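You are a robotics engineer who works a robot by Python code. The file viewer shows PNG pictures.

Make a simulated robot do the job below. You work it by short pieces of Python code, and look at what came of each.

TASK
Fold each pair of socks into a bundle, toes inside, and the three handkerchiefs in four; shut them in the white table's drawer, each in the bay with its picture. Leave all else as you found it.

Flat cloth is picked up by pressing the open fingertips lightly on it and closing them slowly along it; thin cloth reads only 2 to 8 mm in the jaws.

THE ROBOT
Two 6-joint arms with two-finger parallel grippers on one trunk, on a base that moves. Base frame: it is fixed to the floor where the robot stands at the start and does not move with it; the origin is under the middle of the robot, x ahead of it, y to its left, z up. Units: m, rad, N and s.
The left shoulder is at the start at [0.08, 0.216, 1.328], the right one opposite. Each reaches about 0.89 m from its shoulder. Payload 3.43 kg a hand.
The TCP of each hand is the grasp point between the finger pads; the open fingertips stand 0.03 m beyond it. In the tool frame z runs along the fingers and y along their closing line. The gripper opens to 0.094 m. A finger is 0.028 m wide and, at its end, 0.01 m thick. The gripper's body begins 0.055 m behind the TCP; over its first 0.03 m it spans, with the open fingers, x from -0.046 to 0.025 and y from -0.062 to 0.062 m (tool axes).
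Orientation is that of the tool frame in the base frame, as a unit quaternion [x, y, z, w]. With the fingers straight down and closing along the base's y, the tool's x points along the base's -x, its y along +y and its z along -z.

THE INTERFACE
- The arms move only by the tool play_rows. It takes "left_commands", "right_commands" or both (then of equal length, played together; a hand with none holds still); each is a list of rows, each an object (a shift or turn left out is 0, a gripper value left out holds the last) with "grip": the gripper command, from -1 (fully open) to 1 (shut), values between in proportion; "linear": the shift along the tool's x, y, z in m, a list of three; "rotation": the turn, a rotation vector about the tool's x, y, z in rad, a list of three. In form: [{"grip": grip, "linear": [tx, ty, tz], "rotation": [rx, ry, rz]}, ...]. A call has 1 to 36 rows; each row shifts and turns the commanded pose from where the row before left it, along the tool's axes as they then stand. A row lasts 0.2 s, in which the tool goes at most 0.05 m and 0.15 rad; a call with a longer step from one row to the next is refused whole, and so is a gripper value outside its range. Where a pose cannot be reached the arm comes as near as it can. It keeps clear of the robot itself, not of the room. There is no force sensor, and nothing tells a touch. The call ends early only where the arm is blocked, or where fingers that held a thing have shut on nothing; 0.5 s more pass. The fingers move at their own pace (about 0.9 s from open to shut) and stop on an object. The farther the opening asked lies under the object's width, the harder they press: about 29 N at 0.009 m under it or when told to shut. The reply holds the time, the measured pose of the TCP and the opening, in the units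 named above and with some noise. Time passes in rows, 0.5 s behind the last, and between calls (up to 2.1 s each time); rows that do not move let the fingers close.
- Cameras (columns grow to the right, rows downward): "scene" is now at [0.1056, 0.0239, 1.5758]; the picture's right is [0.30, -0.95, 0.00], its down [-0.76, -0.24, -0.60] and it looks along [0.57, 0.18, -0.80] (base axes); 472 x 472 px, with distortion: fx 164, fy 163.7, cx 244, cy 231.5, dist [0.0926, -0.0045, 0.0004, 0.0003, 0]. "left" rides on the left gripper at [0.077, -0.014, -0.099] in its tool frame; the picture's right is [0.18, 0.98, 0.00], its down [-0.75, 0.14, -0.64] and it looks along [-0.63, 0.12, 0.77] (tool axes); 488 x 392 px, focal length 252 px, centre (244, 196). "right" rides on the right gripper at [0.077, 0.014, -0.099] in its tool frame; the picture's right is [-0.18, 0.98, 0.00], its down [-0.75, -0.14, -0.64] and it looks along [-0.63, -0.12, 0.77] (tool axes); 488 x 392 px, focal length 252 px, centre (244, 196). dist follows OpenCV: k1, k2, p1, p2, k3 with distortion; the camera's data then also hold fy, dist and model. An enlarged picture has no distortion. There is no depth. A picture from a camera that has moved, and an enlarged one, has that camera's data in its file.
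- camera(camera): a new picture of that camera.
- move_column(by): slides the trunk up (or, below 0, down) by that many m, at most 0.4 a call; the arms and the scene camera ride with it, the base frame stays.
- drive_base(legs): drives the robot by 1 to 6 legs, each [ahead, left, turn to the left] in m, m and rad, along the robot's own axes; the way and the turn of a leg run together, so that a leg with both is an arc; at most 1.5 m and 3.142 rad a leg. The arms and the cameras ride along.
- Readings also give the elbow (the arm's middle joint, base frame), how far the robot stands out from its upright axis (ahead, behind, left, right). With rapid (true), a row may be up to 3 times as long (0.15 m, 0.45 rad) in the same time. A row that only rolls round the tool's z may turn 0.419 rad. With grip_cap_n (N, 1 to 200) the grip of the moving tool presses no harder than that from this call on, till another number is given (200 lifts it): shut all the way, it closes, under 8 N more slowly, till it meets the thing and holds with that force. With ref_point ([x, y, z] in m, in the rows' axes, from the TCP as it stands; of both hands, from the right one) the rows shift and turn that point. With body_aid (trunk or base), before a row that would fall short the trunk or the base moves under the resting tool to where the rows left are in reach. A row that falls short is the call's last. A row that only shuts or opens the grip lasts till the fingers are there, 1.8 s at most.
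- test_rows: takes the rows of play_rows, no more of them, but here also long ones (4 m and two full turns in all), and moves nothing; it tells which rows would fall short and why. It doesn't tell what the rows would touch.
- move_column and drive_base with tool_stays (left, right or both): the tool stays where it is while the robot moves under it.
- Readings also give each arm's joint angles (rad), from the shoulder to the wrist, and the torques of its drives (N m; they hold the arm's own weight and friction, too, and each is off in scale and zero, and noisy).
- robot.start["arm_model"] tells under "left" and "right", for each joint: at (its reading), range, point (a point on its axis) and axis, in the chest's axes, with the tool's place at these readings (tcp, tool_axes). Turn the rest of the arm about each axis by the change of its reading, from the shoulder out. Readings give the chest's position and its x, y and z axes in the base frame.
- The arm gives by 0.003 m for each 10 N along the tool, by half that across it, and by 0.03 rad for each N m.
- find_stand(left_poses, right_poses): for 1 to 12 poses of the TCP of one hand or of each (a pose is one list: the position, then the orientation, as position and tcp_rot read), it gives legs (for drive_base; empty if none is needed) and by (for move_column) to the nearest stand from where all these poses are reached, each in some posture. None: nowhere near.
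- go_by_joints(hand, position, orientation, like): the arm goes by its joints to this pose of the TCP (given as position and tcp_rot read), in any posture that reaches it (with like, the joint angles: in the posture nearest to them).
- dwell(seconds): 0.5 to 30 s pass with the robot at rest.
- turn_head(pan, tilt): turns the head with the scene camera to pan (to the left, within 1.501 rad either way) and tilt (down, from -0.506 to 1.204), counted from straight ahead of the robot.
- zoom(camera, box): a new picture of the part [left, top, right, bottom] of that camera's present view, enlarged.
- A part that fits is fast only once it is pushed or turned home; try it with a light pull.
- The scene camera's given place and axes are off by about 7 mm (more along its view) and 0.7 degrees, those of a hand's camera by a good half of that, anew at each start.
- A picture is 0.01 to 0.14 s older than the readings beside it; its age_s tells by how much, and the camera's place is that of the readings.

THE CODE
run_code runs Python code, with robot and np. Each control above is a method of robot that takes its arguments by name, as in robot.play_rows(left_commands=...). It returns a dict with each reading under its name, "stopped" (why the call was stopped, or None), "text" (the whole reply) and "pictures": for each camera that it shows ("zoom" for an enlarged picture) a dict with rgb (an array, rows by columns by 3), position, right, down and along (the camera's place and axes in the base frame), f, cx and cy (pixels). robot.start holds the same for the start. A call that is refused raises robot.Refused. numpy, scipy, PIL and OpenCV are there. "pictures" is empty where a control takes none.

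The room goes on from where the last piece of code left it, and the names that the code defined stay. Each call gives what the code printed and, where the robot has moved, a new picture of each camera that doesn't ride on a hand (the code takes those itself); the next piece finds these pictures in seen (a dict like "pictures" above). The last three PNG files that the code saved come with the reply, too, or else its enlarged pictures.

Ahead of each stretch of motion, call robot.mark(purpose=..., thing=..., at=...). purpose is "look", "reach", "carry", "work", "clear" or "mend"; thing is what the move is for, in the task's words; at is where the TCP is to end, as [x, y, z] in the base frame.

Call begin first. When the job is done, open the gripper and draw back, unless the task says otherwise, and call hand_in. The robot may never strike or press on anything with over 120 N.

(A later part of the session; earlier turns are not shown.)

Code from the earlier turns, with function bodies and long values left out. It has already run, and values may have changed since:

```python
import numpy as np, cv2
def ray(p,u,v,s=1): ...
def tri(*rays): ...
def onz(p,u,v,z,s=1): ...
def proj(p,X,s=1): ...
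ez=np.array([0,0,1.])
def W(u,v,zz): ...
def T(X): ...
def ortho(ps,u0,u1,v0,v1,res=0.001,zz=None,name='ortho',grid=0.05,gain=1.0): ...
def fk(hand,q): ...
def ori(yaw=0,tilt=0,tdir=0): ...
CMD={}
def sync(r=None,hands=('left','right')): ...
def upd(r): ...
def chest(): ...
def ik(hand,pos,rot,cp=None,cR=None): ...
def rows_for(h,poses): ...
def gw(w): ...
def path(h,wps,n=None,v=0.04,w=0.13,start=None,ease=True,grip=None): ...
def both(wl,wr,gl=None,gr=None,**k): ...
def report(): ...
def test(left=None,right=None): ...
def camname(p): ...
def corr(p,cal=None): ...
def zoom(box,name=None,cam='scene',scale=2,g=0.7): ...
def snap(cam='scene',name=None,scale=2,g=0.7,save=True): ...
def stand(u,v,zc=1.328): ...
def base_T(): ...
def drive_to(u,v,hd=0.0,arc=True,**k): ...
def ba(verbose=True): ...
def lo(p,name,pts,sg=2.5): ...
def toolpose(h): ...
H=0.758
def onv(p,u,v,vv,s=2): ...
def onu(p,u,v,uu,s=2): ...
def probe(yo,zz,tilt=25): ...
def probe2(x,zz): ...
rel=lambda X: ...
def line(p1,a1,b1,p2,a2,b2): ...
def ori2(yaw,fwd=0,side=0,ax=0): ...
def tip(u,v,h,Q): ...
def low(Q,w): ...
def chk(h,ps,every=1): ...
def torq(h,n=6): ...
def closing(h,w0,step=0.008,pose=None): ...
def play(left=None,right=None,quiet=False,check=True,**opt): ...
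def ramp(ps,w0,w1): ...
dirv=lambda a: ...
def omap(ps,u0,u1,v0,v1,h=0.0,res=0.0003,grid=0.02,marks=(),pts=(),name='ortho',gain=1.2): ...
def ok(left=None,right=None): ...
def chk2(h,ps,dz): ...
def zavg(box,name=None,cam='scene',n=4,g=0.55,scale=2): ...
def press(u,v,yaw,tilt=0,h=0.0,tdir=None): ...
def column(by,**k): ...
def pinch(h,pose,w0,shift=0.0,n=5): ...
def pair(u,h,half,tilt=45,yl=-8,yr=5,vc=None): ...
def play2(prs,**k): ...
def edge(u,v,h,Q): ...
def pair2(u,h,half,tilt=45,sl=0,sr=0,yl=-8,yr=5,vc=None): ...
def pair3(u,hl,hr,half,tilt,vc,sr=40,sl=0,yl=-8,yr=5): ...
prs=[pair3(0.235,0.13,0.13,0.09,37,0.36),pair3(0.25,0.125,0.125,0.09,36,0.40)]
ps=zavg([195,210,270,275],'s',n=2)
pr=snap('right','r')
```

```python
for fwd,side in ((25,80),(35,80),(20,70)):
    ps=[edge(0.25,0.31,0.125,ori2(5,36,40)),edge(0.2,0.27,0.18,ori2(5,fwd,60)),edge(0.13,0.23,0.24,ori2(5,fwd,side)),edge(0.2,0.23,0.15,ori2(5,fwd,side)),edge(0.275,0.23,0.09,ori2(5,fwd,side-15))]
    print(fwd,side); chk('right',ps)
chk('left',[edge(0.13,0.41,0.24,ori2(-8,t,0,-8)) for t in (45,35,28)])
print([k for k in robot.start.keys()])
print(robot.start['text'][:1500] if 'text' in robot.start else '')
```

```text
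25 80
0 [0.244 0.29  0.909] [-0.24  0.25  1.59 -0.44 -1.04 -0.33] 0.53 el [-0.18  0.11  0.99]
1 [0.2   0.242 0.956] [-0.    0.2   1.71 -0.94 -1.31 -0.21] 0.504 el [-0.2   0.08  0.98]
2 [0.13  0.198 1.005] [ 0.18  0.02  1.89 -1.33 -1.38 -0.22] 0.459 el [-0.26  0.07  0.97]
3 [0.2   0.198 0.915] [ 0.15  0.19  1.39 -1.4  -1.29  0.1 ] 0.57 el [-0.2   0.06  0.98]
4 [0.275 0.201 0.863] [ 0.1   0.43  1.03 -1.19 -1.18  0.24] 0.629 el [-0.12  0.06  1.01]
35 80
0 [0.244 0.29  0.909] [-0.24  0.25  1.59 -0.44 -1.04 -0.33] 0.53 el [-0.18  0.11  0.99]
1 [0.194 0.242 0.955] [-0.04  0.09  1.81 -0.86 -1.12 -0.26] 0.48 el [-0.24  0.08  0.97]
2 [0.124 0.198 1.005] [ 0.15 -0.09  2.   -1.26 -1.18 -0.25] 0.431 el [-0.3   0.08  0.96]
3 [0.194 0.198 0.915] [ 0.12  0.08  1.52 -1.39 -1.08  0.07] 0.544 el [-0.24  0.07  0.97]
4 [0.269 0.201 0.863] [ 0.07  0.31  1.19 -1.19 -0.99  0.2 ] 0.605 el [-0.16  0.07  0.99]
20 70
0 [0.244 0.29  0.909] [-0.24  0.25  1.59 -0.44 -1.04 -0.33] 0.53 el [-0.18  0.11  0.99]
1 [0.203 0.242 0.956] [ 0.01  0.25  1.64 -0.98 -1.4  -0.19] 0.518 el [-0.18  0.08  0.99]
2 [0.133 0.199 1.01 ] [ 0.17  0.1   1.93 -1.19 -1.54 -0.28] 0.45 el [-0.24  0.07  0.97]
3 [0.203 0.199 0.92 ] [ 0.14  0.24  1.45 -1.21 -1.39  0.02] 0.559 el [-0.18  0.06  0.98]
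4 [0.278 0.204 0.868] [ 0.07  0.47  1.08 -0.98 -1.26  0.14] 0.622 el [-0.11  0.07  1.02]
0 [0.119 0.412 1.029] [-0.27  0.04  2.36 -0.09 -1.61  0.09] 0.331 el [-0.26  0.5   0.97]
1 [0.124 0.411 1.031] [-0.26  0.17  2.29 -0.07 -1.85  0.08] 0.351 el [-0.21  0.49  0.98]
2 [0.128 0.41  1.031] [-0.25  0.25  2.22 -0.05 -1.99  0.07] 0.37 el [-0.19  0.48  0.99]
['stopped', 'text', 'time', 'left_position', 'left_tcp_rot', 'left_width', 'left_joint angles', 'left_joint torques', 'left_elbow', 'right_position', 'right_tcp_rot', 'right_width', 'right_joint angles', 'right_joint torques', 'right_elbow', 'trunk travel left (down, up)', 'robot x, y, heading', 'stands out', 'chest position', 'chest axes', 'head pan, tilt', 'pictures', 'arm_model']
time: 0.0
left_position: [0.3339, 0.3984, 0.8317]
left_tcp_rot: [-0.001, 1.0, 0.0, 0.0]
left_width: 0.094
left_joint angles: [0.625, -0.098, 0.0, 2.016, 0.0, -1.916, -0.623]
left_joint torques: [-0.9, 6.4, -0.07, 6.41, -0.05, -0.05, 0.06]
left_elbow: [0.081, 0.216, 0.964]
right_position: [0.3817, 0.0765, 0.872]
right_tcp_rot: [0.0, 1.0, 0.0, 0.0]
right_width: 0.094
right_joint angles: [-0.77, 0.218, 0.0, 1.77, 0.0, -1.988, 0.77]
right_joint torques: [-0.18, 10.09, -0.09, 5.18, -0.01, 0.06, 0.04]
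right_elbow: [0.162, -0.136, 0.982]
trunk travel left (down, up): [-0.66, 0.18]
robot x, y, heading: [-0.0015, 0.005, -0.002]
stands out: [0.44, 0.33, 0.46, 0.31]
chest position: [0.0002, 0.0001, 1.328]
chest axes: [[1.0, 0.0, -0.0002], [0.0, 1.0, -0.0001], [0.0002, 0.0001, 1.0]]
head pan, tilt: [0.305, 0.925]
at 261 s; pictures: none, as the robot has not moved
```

```python
def pair4(u,h,vc,tl,tr,sr,half=0.09,sl=0,yl=-8,yr=5):
    return edge(u,vc+half,h,ori2(yl,tl,-sl,yl)),edge(u,vc-half,h,ori2(yr,tr,sr,yr))
prs=[pair4(0.21,0.18,0.365,36,30,58),pair4(0.14,0.23,0.325,36,25,75),pair4(0.125,0.243,0.315,36,25,78)]
robot.mark(purpose='mend',thing='green handkerchief',at=[float(x) for x in prs[-1][1][0]])
play2(prs,v=0.025)
robot.dwell(seconds=0.5)
ps=zavg([210,220,285,275],'s',n=2); pr=snap('right','r'); pl=snap('left','l')
```

```text
left T [0.119  0.4069 1.0325] err mm [ 0.3  1.  -1. ] rot 0.007 w 0.0022 q [-0.281, 0.147, 0.0, 2.313, -0.087, -1.829, 0.087] tq [0.03, 10.6, -0.11, 5.27, -0.26, 0.57, 0.02]
right T [0.1272 0.1929 1.0073] err mm [-0.6  0.2 -0.6] rot 0.005 w 0.0018 q [0.206, 0.063, 0.0, 1.871, 1.335, -1.492, 0.293] tq [-0.22, 8.19, 0.12, 5.62, 1.13, 0.7, 0.03]
t 262.9 chest [-0.3869  0.2937  1.3277] hd 0.004 stopped None
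at 265 s; pictures: scene, s.png, r.png, l.png
```

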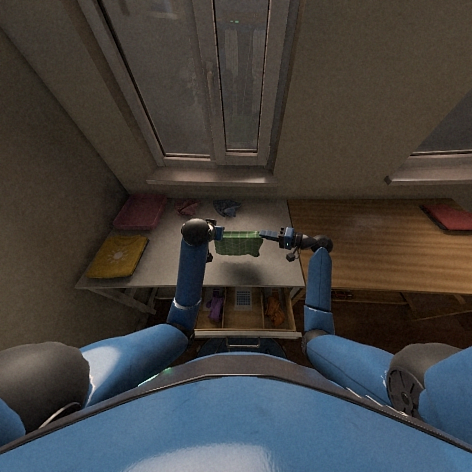

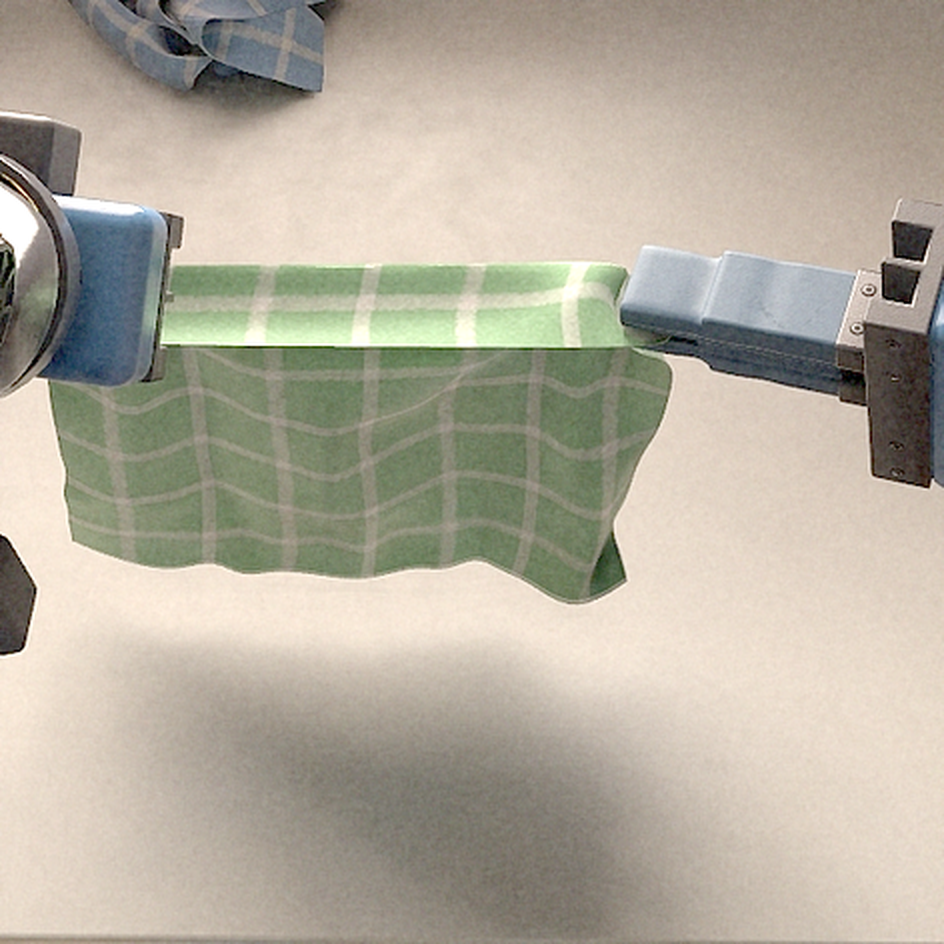

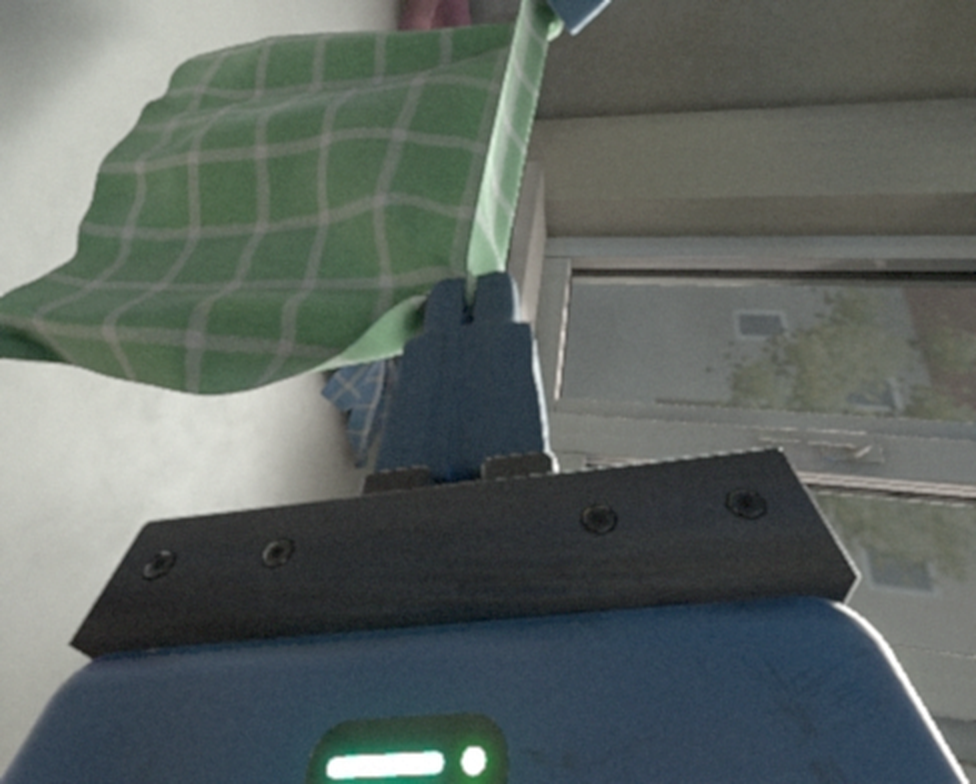

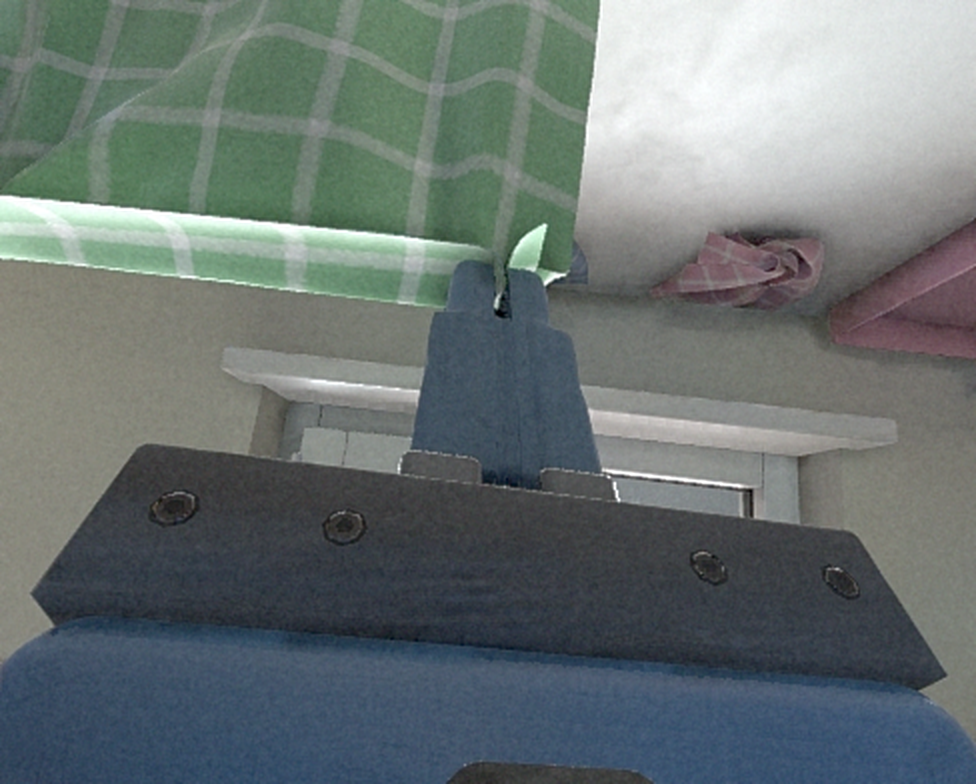

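```python
vc=0.298
prs=[pair4(0.2,0.25,0.307,36,25,76),pair4(0.272,0.24,vc,36,25,72)]
robot.mark(purpose='work',thing='green handkerchief',at=[float(x) for x in pair4(0.042,0.012,vc,22,20,35)[1][0]])
pl1,pr1=both([p[0] for p in prs],[p[1] for p in prs],v=0.025)
prs2=[pair4(0.268,0.212,vc,36,25,70),pair4(0.238,0.168,vc,34,25,64),pair4(0.18,0.112,vc,30,24,54),pair4(0.11,0.055,vc,26,22,43),pair4(0.065,0.025,vc,23,20,37),pair4(0.042,0.016,vc,22,20,35)]
n=16
pl2=path('left',[p[0] for p in prs2],n=n,start=prs[-1][0]); pr2=path('right',[p[1] for p in prs2],n=n,start=prs[-1][1])
print(ok(pl1+pl2,pr1+pr2))
play(pl1+pl2,pr1+pr2)
ps=zavg([205,210,290,290],'s',n=2); pr=snap('right','r'); pl=snap('left','l')
```

```text
(True, 'every row is in reach')
left T [0.0457 0.3886 0.8051] err mm [ 1.9  0.8 -2. ] rot 0.002 w 0.0022 q [-0.382, -0.157, 0.0, 1.943, -0.089, -1.408, 0.236] tq [-0.3, 6.24, -0.11, 6.73, -0.15, 0.27, 0.01]
right T [0.0469 0.1897 0.7997] err mm [ 0.4  0.3 -1.3] rot 0.005 w 0.0018 q [0.023, -0.176, 0.0, 1.841, 0.63, -1.358, -0.035] tq [-0.21, 3.99, -0.18, 6.11, 0.61, 0.44, 0.04]
t 269.8 chest [-0.3866  0.2936  1.3277] hd 0.004 stopped None
at 270 s; pictures: scene, s.png, r.png, l.png
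```

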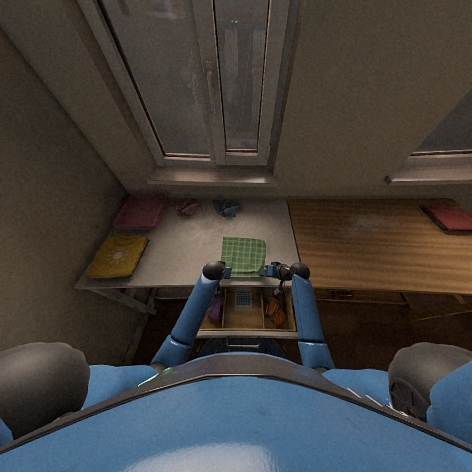

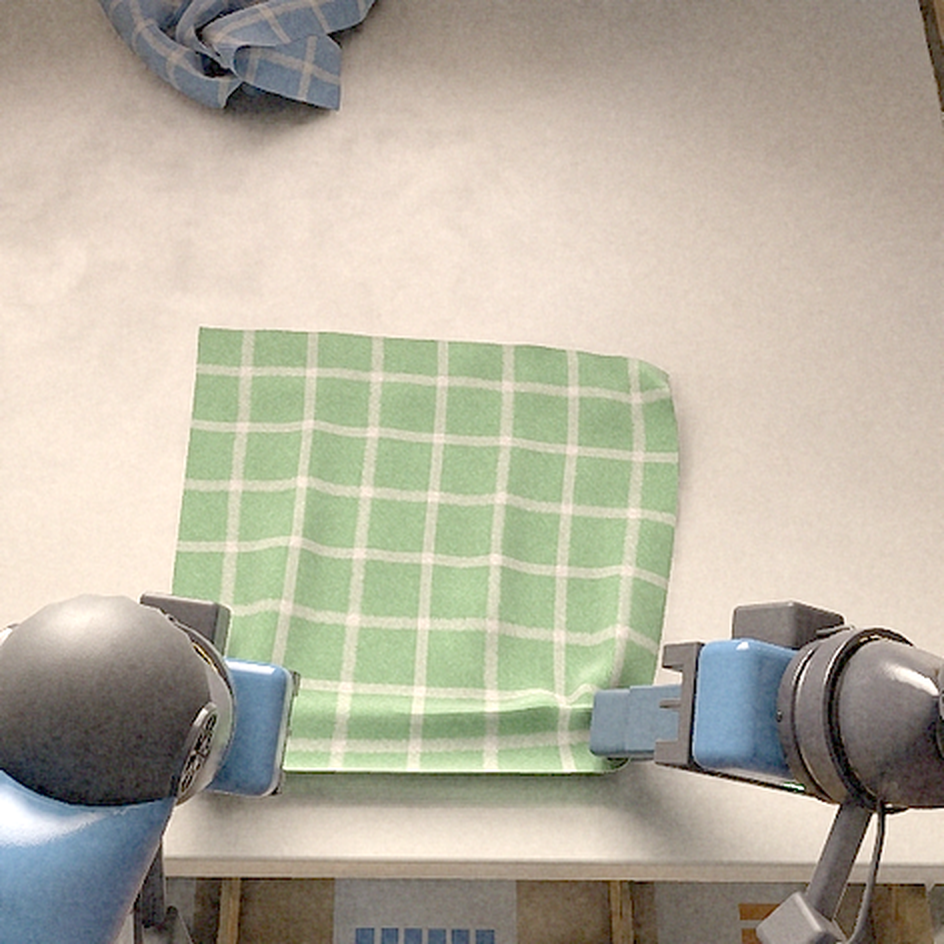

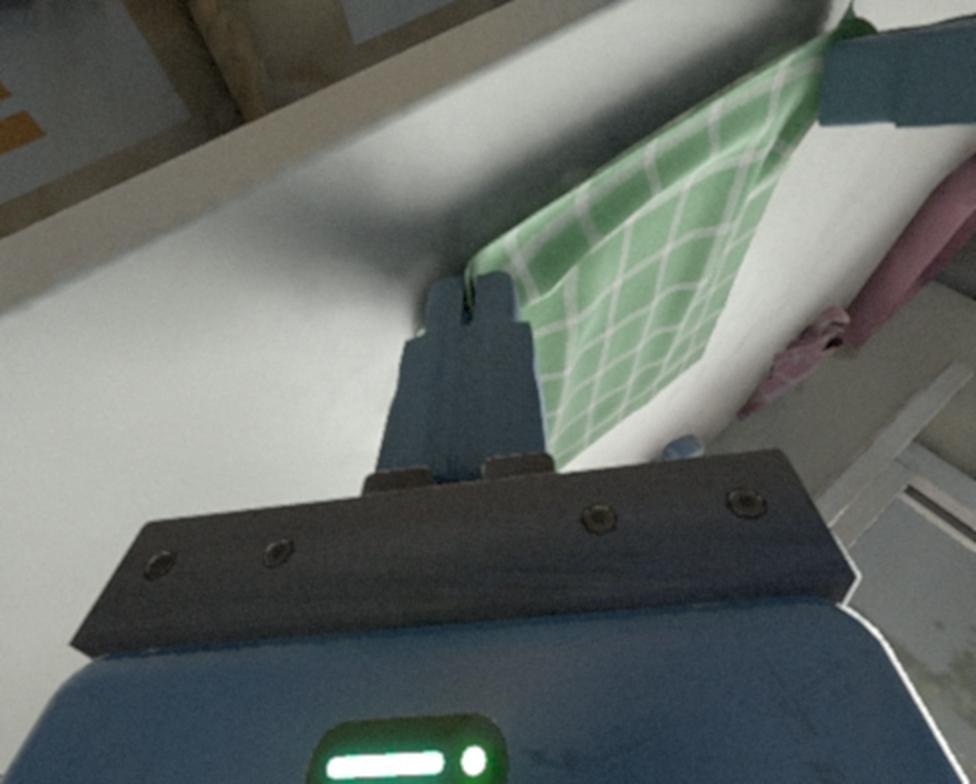

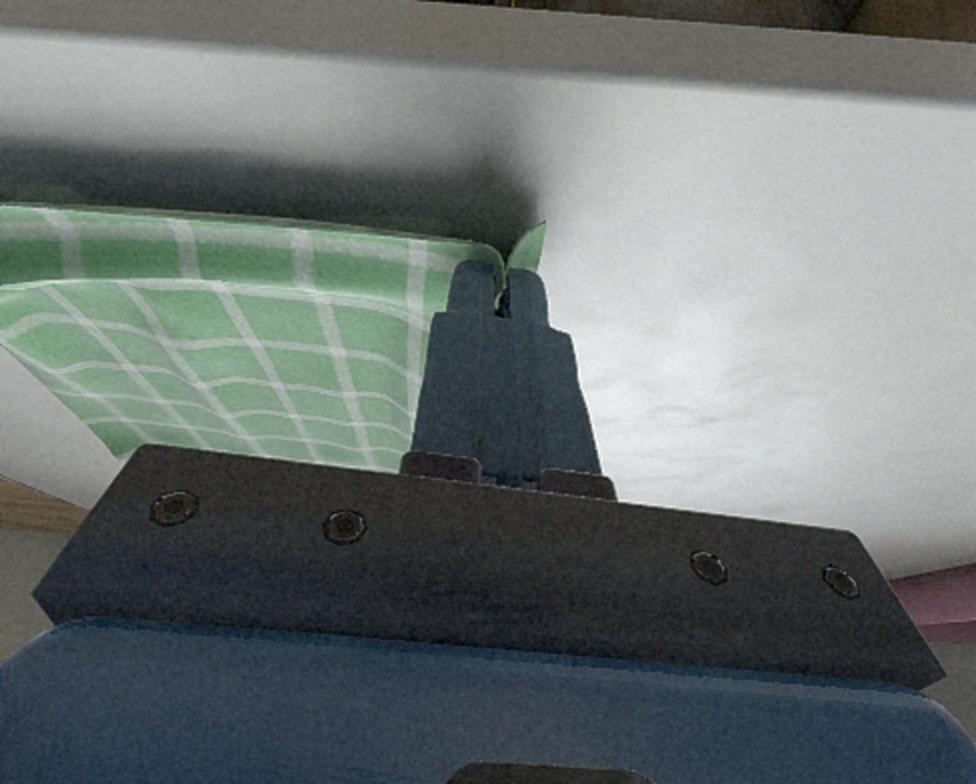

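```python
vc=0.298
a=pair4(0.04,0.014,vc,20,18,30,half=0.097); b=pair4(0.04,0.016,vc,18,16,22,half=0.112)
pl1=[[a[0][0],a[0][1],gw(0.022)],[b[0][0],b[0][1],gw(0.04)],[b[0][0]+0.012*ez,b[0][1],gw(0.04)]]
pr1=[[a[1][0],a[1][1],gw(0.022)],[b[1][0],b[1][1],gw(0.04)],[b[1][0]+0.012*ez,b[1][1],gw(0.04)]]
Ql=ori(-90); Qr=ori(90)
wl=[tip(0.07,0.425,0.065,ori(-25,12,0)),tip(0.24,0.425,0.07,Ql)]
wr=[tip(0.07,0.17,0.065,ori(22,12,0)),tip(0.24,0.17,0.07,Qr)]
n=13
pl2=path('left',wl,n=n,start=pl1[-1][:2]); pr2=path('right',wr,n=n,start=pr1[-1][:2])
chk('left',pl2,4); chk('right',pr2,4)
print(ok(pl1+pl2,pr1+pr2))
def steps(ps,h):
    P=[CMD[h]]+[x[:2] for x in ps]
    return max(np.linalg.norm(P[i+1][0]-P[i][0]) for i in range(len(ps))),max((P[i][1].inv()*P[i+1][1]).magnitude() for i in range(len(ps)))
print(steps(pl1+pl2,'left'),steps(pr1+pr2,'right'))
```

```text
0 [0.047 0.413 0.827] [-0.3  -0.12  1.99 -0.05 -1.59  0.09] 0.433 el [-0.31  0.51  0.96]
4 [0.086 0.425 0.855] [-0.23  0.07  1.9  -0.02 -1.8  -0.45] 0.457 el [-0.25  0.5   0.97]
8 [0.155 0.425 0.857] [-0.18  0.3   1.61  0.02 -1.83 -0.97] 0.526 el [-0.17  0.49  0.99]
12 [0.24  0.425 0.858] [-0.16  0.6   1.13  0.   -1.73 -1.42] 0.614 el [-0.08  0.47  1.05]
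0 [0.047 0.173 0.823] [-0.08 -0.13  1.96 -0.32 -1.56 -0.05] 0.441 el [-0.32  0.08  0.96]
4 [0.07  0.17  0.853] [-0.26  0.01  1.96  0.04 -1.78  0.24] 0.442 el [-0.27  0.09  0.97]
8 [0.139 0.17  0.857] [-0.19  0.25  1.68 -0.01 -1.83  0.86] 0.51 el [-0.18  0.1   0.99]
12 [0.24  0.17  0.858] [-0.16  0.6   1.14  0.   -1.73  1.4 ] 0.613 el [-0.07  0.12  1.05]
(True, 'every row is in reach')
(np.float64(0.02568724941867877), 0.12269227323214561) (np.float64(0.030772632180423882), 0.14664454732609475)
at 270 s; pictures: scene
```

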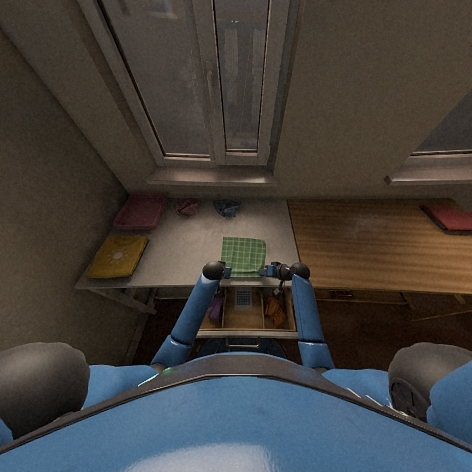

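```python
robot.mark(purpose='clear',thing='green handkerchief',at=[float(x) for x in pr2[2][0]])
play(pl1+pl2[:3],pr1+pr2[:3])
ps=zavg([205,210,290,290],'s',n=2); pr=snap('right','r'); pl=snap('left','l')
```

```text
left T [0.0639 0.4262 0.8503] err mm [ 1.3  1.2 -1.8] rot 0.009 w 0.0402 q [-0.253, -0.019, 0.0, 1.977, -0.052, -1.747, -0.195] tq [-1.24, 7.84, -0.07, 6.47, -0.2, 0.29, 0.09]
right T [0.0554 0.1704 0.8444] err mm [ 0.4 -0.3 -1. ] rot 0.003 w 0.0398 q [-0.194, -0.059, 0.0, 1.997, 0.093, -1.7, -0.044] tq [0.14, 5.62, -0.11, 5.62, 0.17, 0.46, 0.11]
t 271.6 chest [-0.3872  0.2936  1.3277] hd 0.004 stopped None
at 272 s; pictures: scene, s.png, r.png, l.png
```

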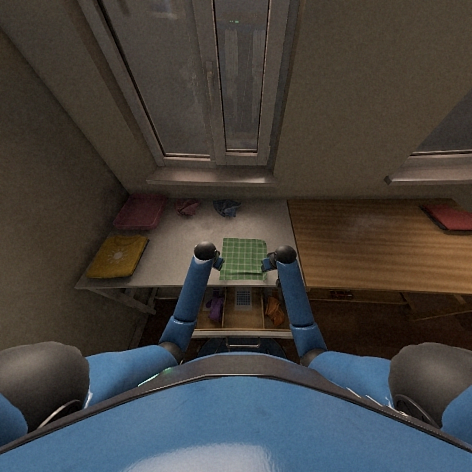

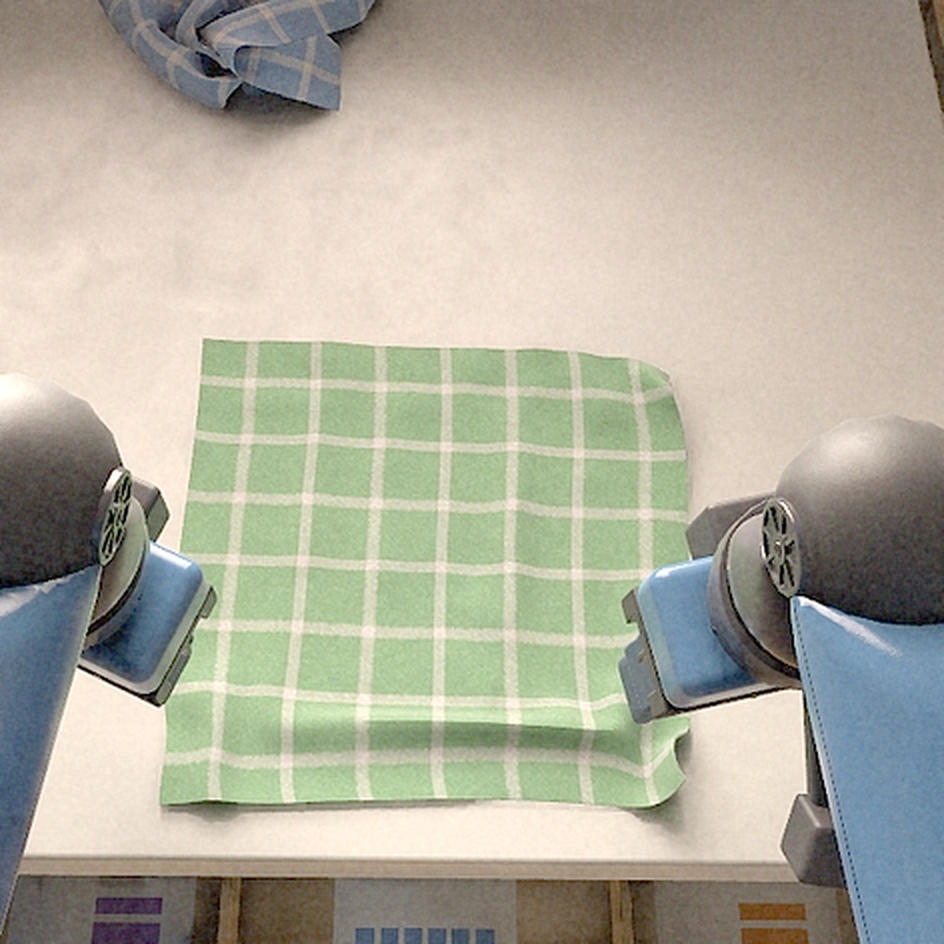

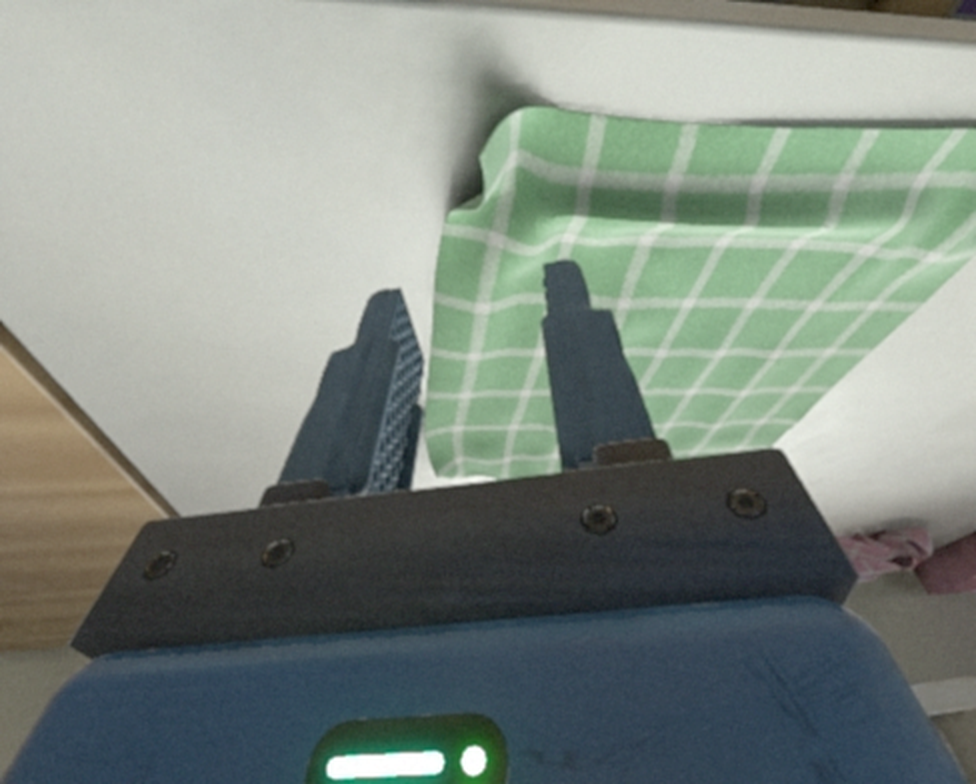

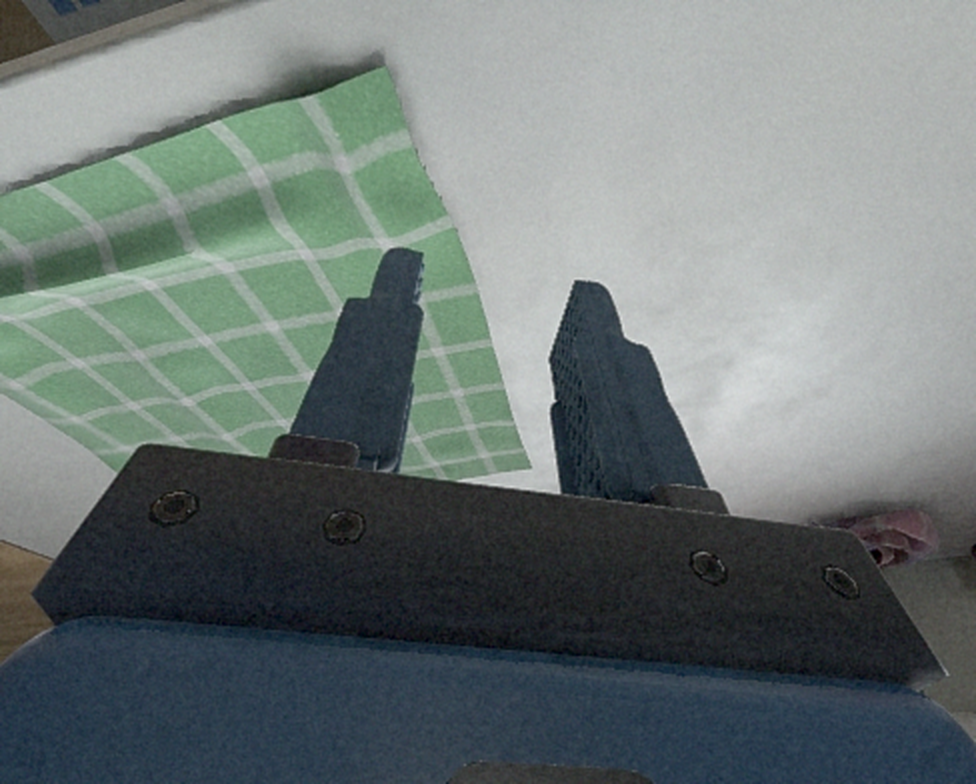

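```python
for nm,xy in dict(FL=(203,339),FR=(670,374),FR2=(635,358),NL=(161,804),NR=(686,775),NR2=(650,807),Rm=(688,480),Fm=(446,347),Nm=(440,799),Lm=(184,555)).items():
    print(nm,T(onz(ps,*xy,H+0.002,2))[:2].round(3))
print('NR',T(tri(ray(ps,686,778,2),ray(pr,479,157,2))[0]).round(3),tri(ray(ps,686,778,2),ray(pr,479,157,2))[1])
print('NL',T(tri(ray(ps,161,804,2),ray(pl,385,67,2))[0]).round(3))
print('FL',T(tri(ray(ps,203,339,2),ray(pl,531,468,2))[0]).round(3))
print('ridge',T(tri(ray(ps,439,707,2),ray(pr,733,240,2))[0]).round(3),tri(ray(ps,439,707,2),ray(pr,733,240,2))[1])
f=omap([ps],0.0,0.32,0.13,0.47,h=0.002,res=0.0004)
```

```text
FL [0.275 0.41 ]
FR [0.256 0.163]
FR2 [0.266 0.181]
NL [0.022 0.408]
NR [0.038 0.171]
NR2 [0.023 0.188]
Rm [0.192 0.158]
Fm [0.271 0.281]
Nm [0.026 0.283]
Lm [0.147 0.409]
NR [0.027 0.174 0.785] [0.00029810109611120927, 0.00029810109611106713]
NL [0.023 0.408 0.759]
FL [0.276 0.41  0.759]
ridge [0.068 0.283 0.765] [0.00042481202034494795, 0.0004248120203451436]
at 272 s; pictures: ortho.png
```

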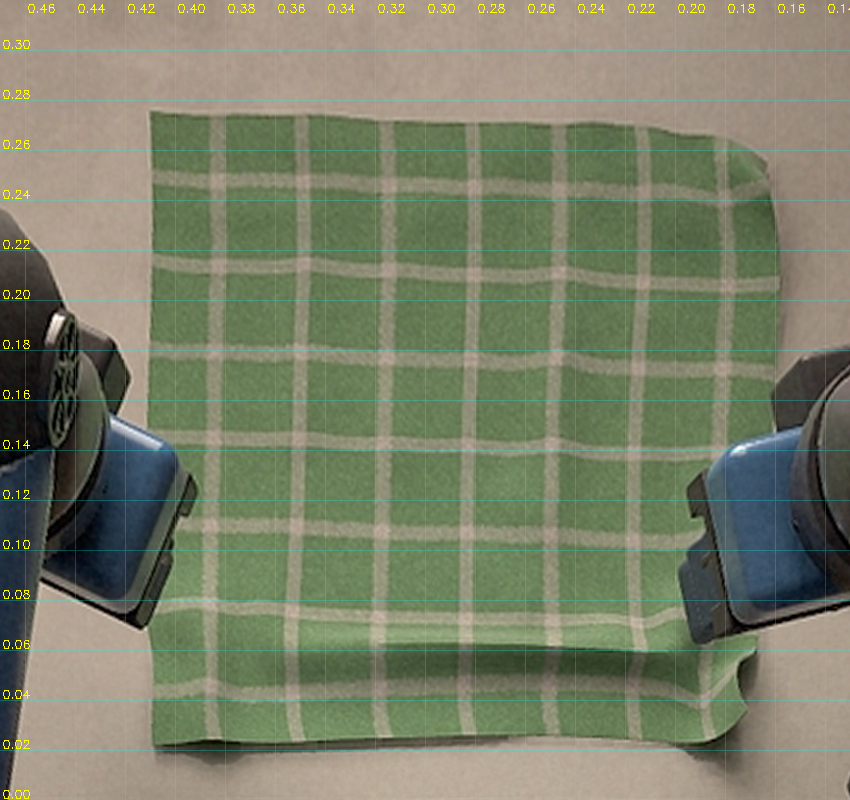

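```python
sync()
Q0=ori(8,0,0)
wr=[tip(0.045,0.205,0.045,ori(10,6,0)),tip(0.04,0.222,0.022,Q0),tip(0.038,0.218,0.006,Q0),tip(0.036,0.192,0.0045,Q0)]
pr1=path('right',wr,v=0.018)
pr1+=[[*tip(0.036,0.190,0.003,Q0),None],[*tip(0.036,0.190,0.003,Q0),None]]
pr2=path('right',[tip(0.045,0.188,0.035,ori(14)),tip(0.12,0.183,0.07,ori(50)),tip(0.235,0.182,0.06,ori(88))],start=pr1[-1][:2],v=0.04)
pr_=pr1+pr2
pl_=path('left',[tip(0.12,0.41,0.07,ori(-50,4,0)),tip(0.245,0.39,0.06,ori(-92))],n=len(pr_))
pl_[0][2]=gw(0.036); pr2[2][2]=gw(0.036)
print(len(pr_),ok(pl_,pr_))
robot.mark(purpose='work',thing='green handkerchief',at=[float(x) for x in pr1[-1][0]])
play(pl_[:len(pr1)+2],pr_[:len(pr1)+2],quiet=True)
robot.mark(purpose='reach',thing='green handkerchief',at=[float(x) for x in pr_[-1][0]])
play(pl_[len(pr1)+2:],pr_[len(pr1)+2:])
ps=zavg([205,210,290,290],'s',n=2); pr=snap('right','r'); pl=snap('left','l')
```

```text
22 (True, 'every row is in reach')
left T [0.245  0.3907 0.8478] err mm [ 0.   0.7 -0.2] rot 0.009 w 0.0362 q [-0.215, 0.641, 0.0, 1.026, 0.003, -1.669, -1.386] tq [-0.92, 19.57, -0.1, 6.74, -0.07, -0.03, 0.1]
right T [0.2348 0.1824 0.8474] err mm [-0.2  0.4 -0.6] rot 0.006 w 0.0358 q [-0.187, 0.588, 0.0, 1.117, -0.002, -1.709, -1.351] tq [-0.5, 16.34, -0.09, 5.08, -0.07, 0.19, 0.05]
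t 277.0 chest [-0.3868  0.2938  1.3277] hd 0.004 stopped None
at 277 s; pictures: scene, s.png, r.png, l.png
```

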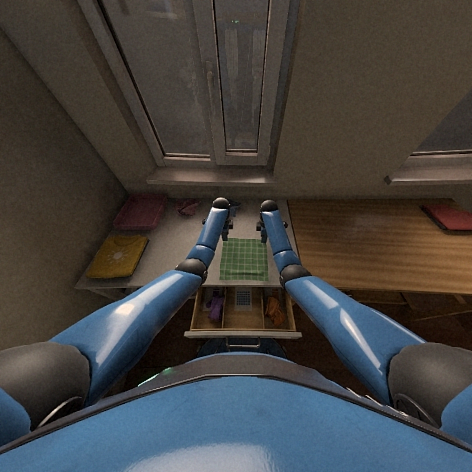

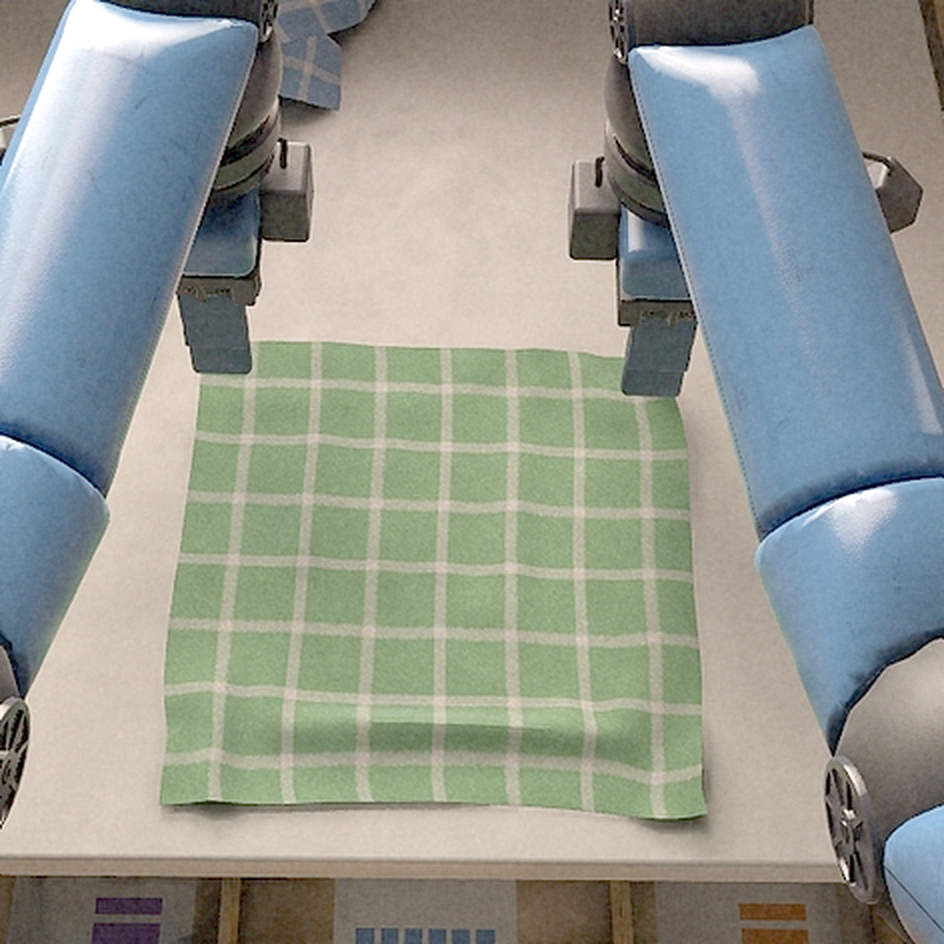

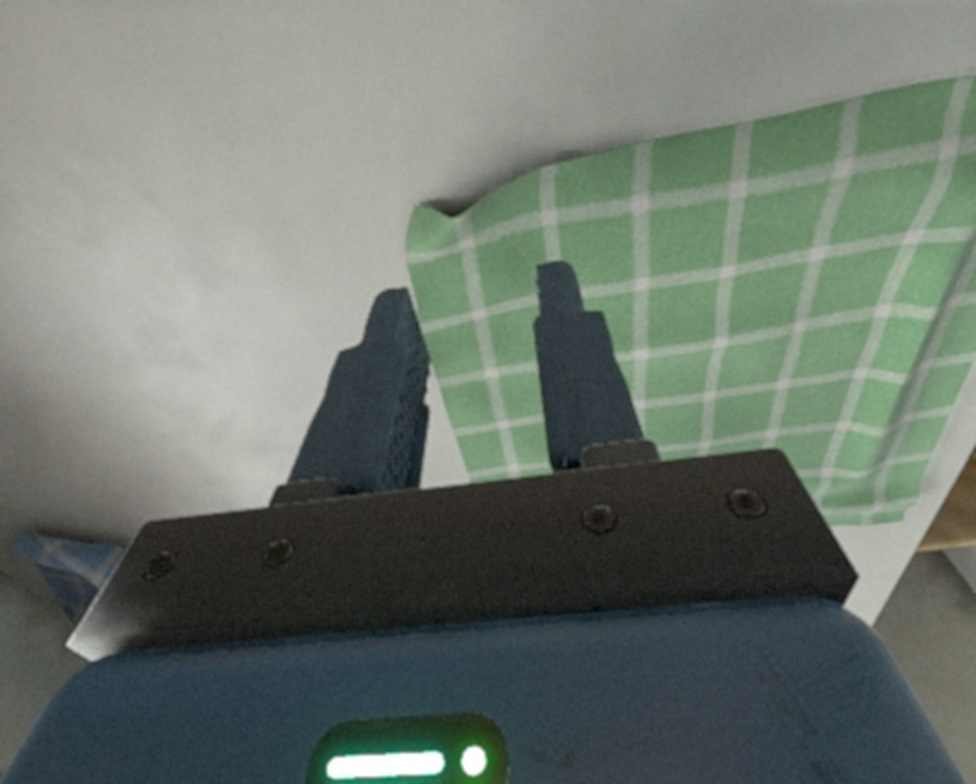

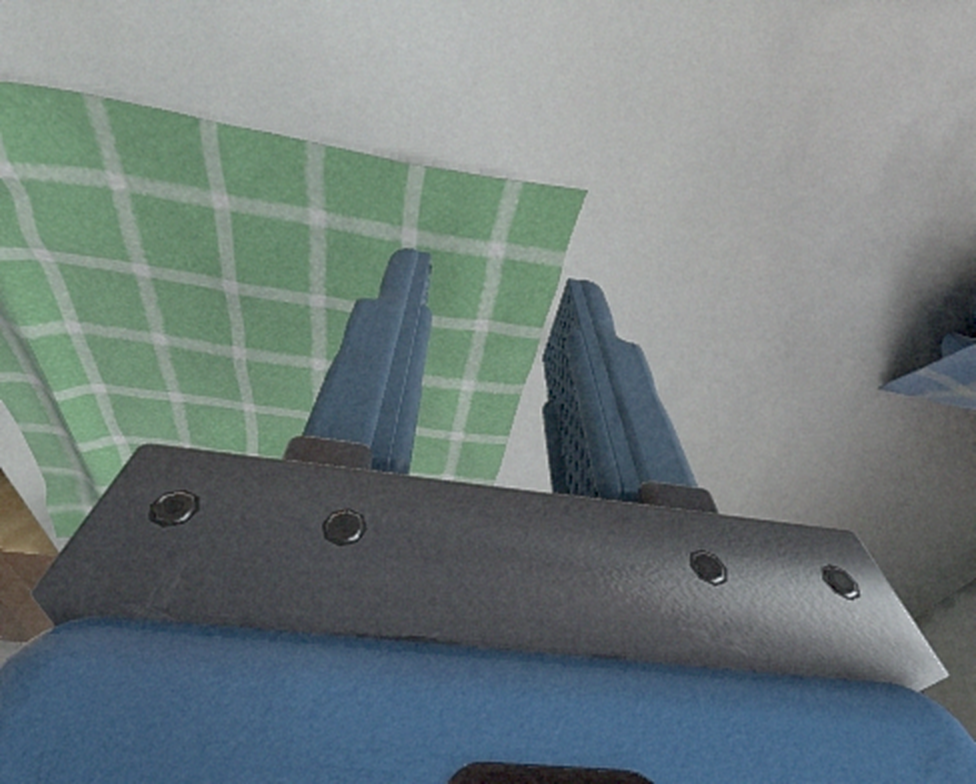

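```python
sync()
Ql=ori(-92); Qr=ori(88)
PL=tip(0.2645,0.389,0.0005,Ql); PR=tip(0.2565,0.178,0.0005,Qr)
pr1=path('right',[tip(0.233,0.195,0.02,Qr),tip(0.238,0.191,0.007,Qr),tip(0.2555,0.179,0.0045,Qr)],v=0.016)+[[*PR,None]]
pl1=path('left',[tip(0.262,0.389,0.02,Ql),tip(0.2645,0.389,0.006,Ql)],n=len(pr1)-1)+[[*PL,None]]
pl2=pinch('left',PL,0.036,shift=-0.008,n=4); pr2=pinch('right',PR,0.036,shift=0.008,n=4)
robot.mark(purpose='reach',thing='green handkerchief',at=[float(x) for x in PR[0]])
play(pl1+[[*PL,None]]+pl2,pr1+[[*PR,None]]+pr2)
ps=zavg([205,210,290,290],'s',n=2); pr=snap('right','r'); pl=snap('left','l')
```

```text
left T [0.2567 0.3887 0.7911] err mm [ 0.2 -0.5  2.6] rot 0.009 w 0.002 q [-0.216, 0.73, 0.0, 0.682, -0.002, -1.408, -1.4] tq [-0.94, 18.55, -0.07, 5.06, 0.0, 0.01, 0.06]
right T [0.2493 0.1789 0.7913] err mm [0.8 0.6 2.8] rot 0.003 w 0.0032 q [-0.175, 0.665, 0.0, 0.803, 0.002, -1.468, -1.358] tq [0.23, 14.63, -0.15, 4.04, -0.24, 0.11, 0.06]
t 284.9 chest [-0.3878  0.2939  1.3278] hd 0.004 stopped None
at 285 s; pictures: scene, s.png, r.png, l.png
```

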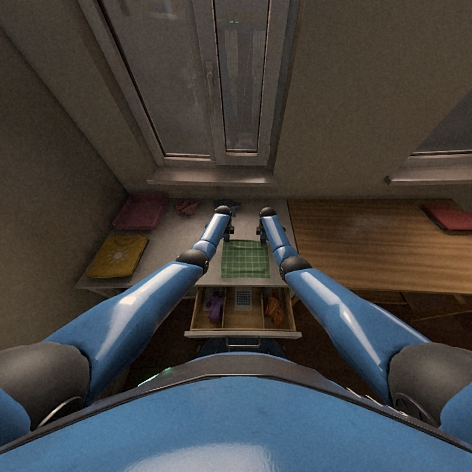

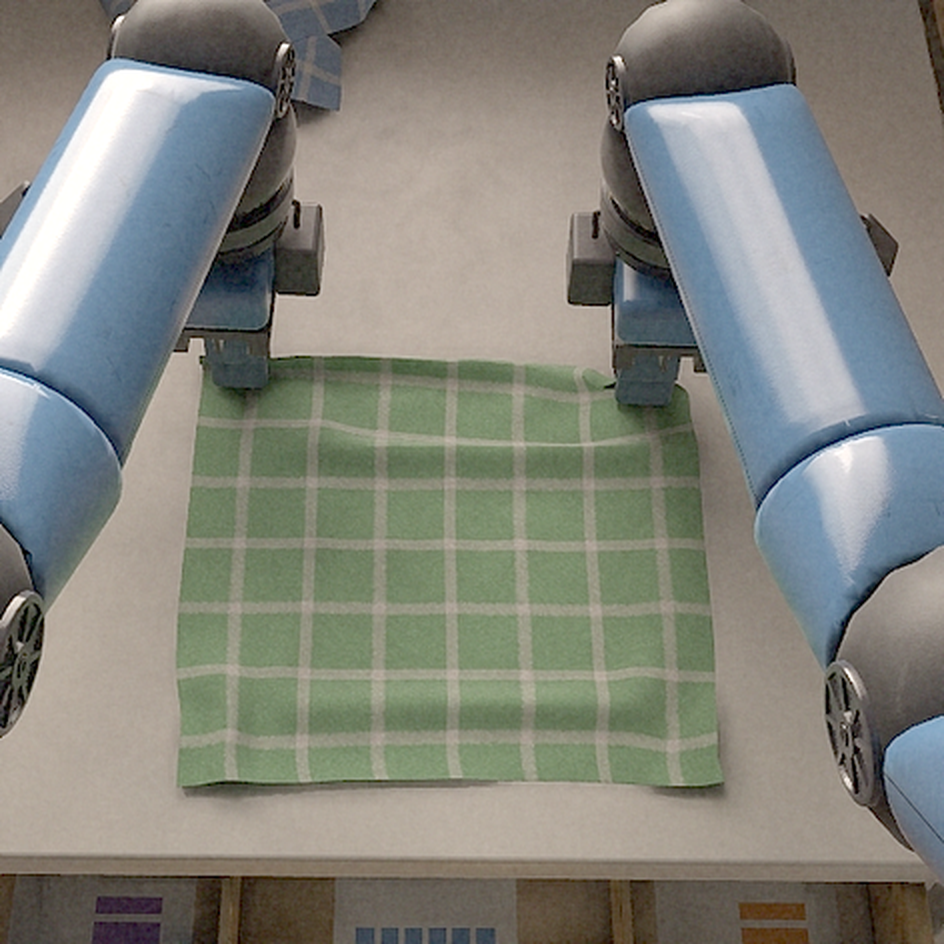

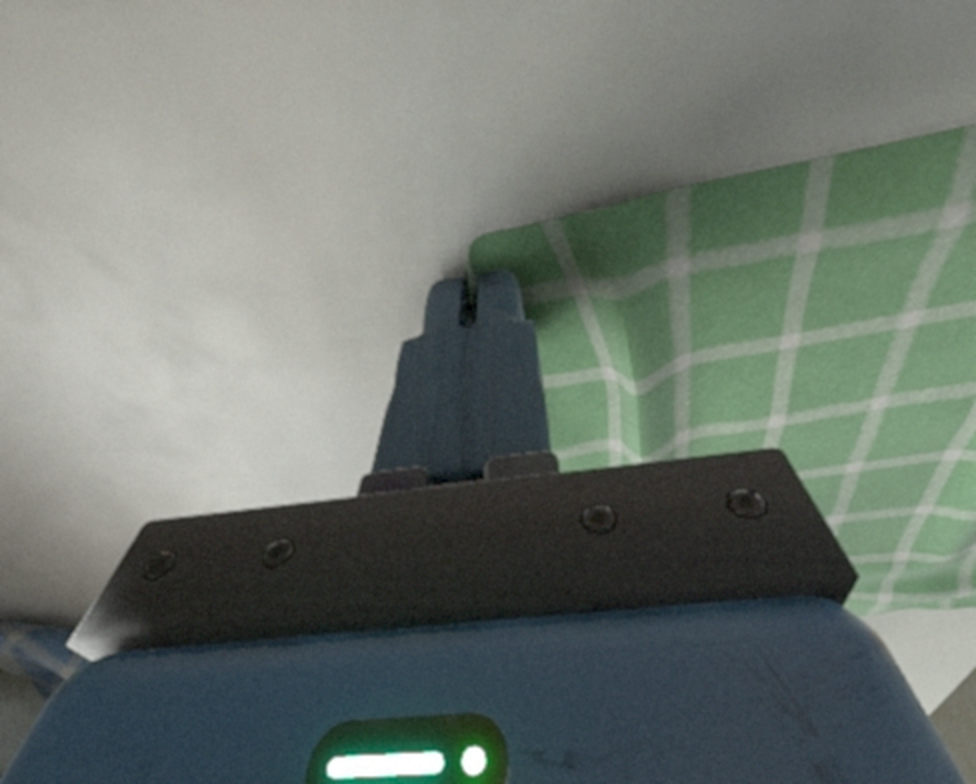

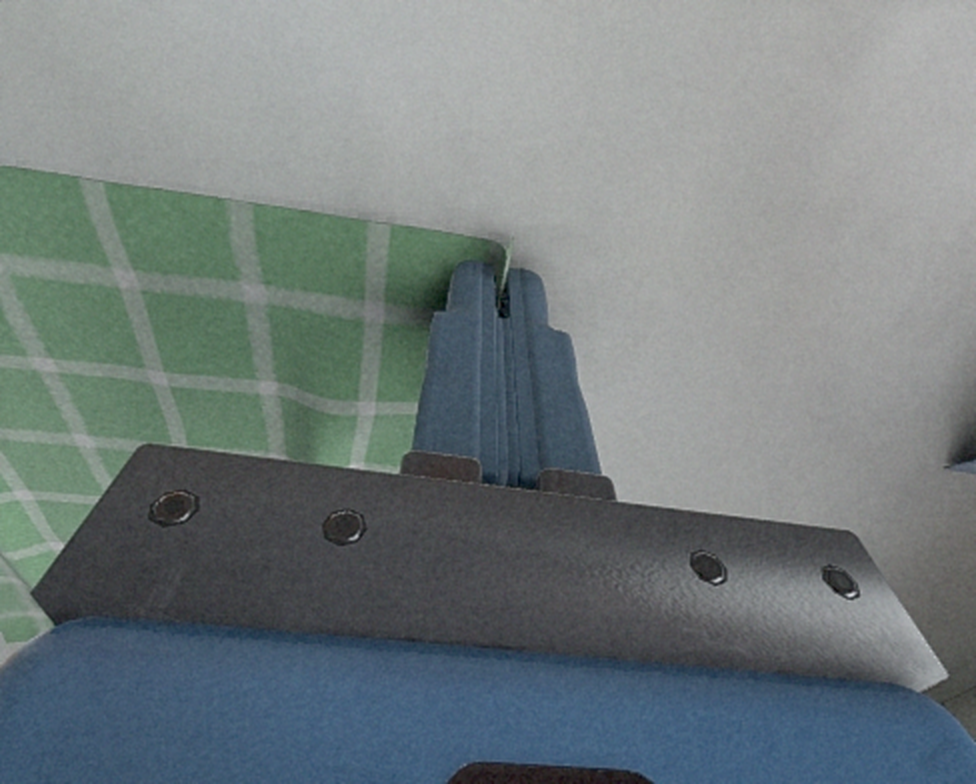

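```python
for nm,xy in dict(NL=(178,786),NR=(723,785),Nm=(455,780),FLs=(201,362),FRs=(690,395),Lm=(183,545),Rm=(704,545),s2L=(244,425),s2R=(656,437),s4L=(238,545),s4R=(662,546)).items():
    print(nm,T(onz(ps,*xy,H+0.002,2))[:2].round(3))
print(T(onz(pl,508,240,H+0.002,2)).round(3),T(onz(pl,377,222,H+0.002,2)).round(3),T(onz(pr,472,240,H+0.002,2)).round(3),T(onz(pr,552,220,H+0.004,2)).round(3))
```

```text
NL [0.03  0.401]
NR [0.033 0.154]
Nm [0.034 0.276]
FLs [0.26 0.41]
FRs [0.243 0.153]
Lm [0.152 0.41 ]
Rm [0.155 0.153]
s2L [0.222 0.385]
s2R [0.217 0.173]
s4L [0.153 0.383]
s4R [0.154 0.174]
[0.258 0.41  0.76 ] [0.224 0.41  0.76 ] [0.244 0.155 0.76 ] [0.222 0.153 0.762]
at 285 s; pictures: none, as the robot has not moved
```

```python
def arc1(u0,u1,v0,v1,yaw0,yaw1,hp=0.086,he=0.013,t1=40,N=9):
    out=[]
    for i in range(1,N+1):
        f=i/N; a=np.pi*f
        u=(u0+u1)/2+(u0-u1)/2*np.cos(a); h=0.003+(he-0.003)*f+(hp-0.008)*np.sin(a)**0.95 if i<N else he
        out.append(tip(u,v0+(v1-v0)*f,h,ori(yaw0+(yaw1-yaw0)*f,t1*f**1.2,0)))
    return out
wl=arc1(0.2565,0.060,0.389,0.385,-92,-90); wr=arc1(0.249,0.063,0.179,0.178,88,90)
pl_,pr_=both(wl,wr,v=0.022)
print(len(pl_),ok(pl_,pr_))
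robot.mark(purpose='work',thing='green handkerchief',at=[float(x) for x in wr[-1][0]])
play(pl_,pr_)
ps=zavg([205,220,290,300],'s',n=2); pr=snap('right','r'); pl=snap('left','l')
```

```text
15 (True, 'every row is in reach')
left T [0.0409 0.3858 0.7941] err mm [0.2 0.8 0.1] rot 0.010 w 0.002 q [-0.52, -0.295, 0.0, 1.922, -0.377, -1.025, -0.965] tq [-0.58, 3.77, -0.12, 7.1, -0.37, 0.5, -0.01]
right T [0.0437 0.1792 0.7935] err mm [ 0.   1.2 -0.5] rot 0.007 w 0.0018 q [-0.429, -0.321, 0.0, 1.939, -0.332, -0.991, -1.038] tq [-0.41, 1.65, -0.17, 6.3, -0.51, 0.93, 0.02]
t 288.4 chest [-0.3869  0.2937  1.3278] hd 0.004 stopped None
at 288 s; pictures: scene, s.png, r.png, l.png
```

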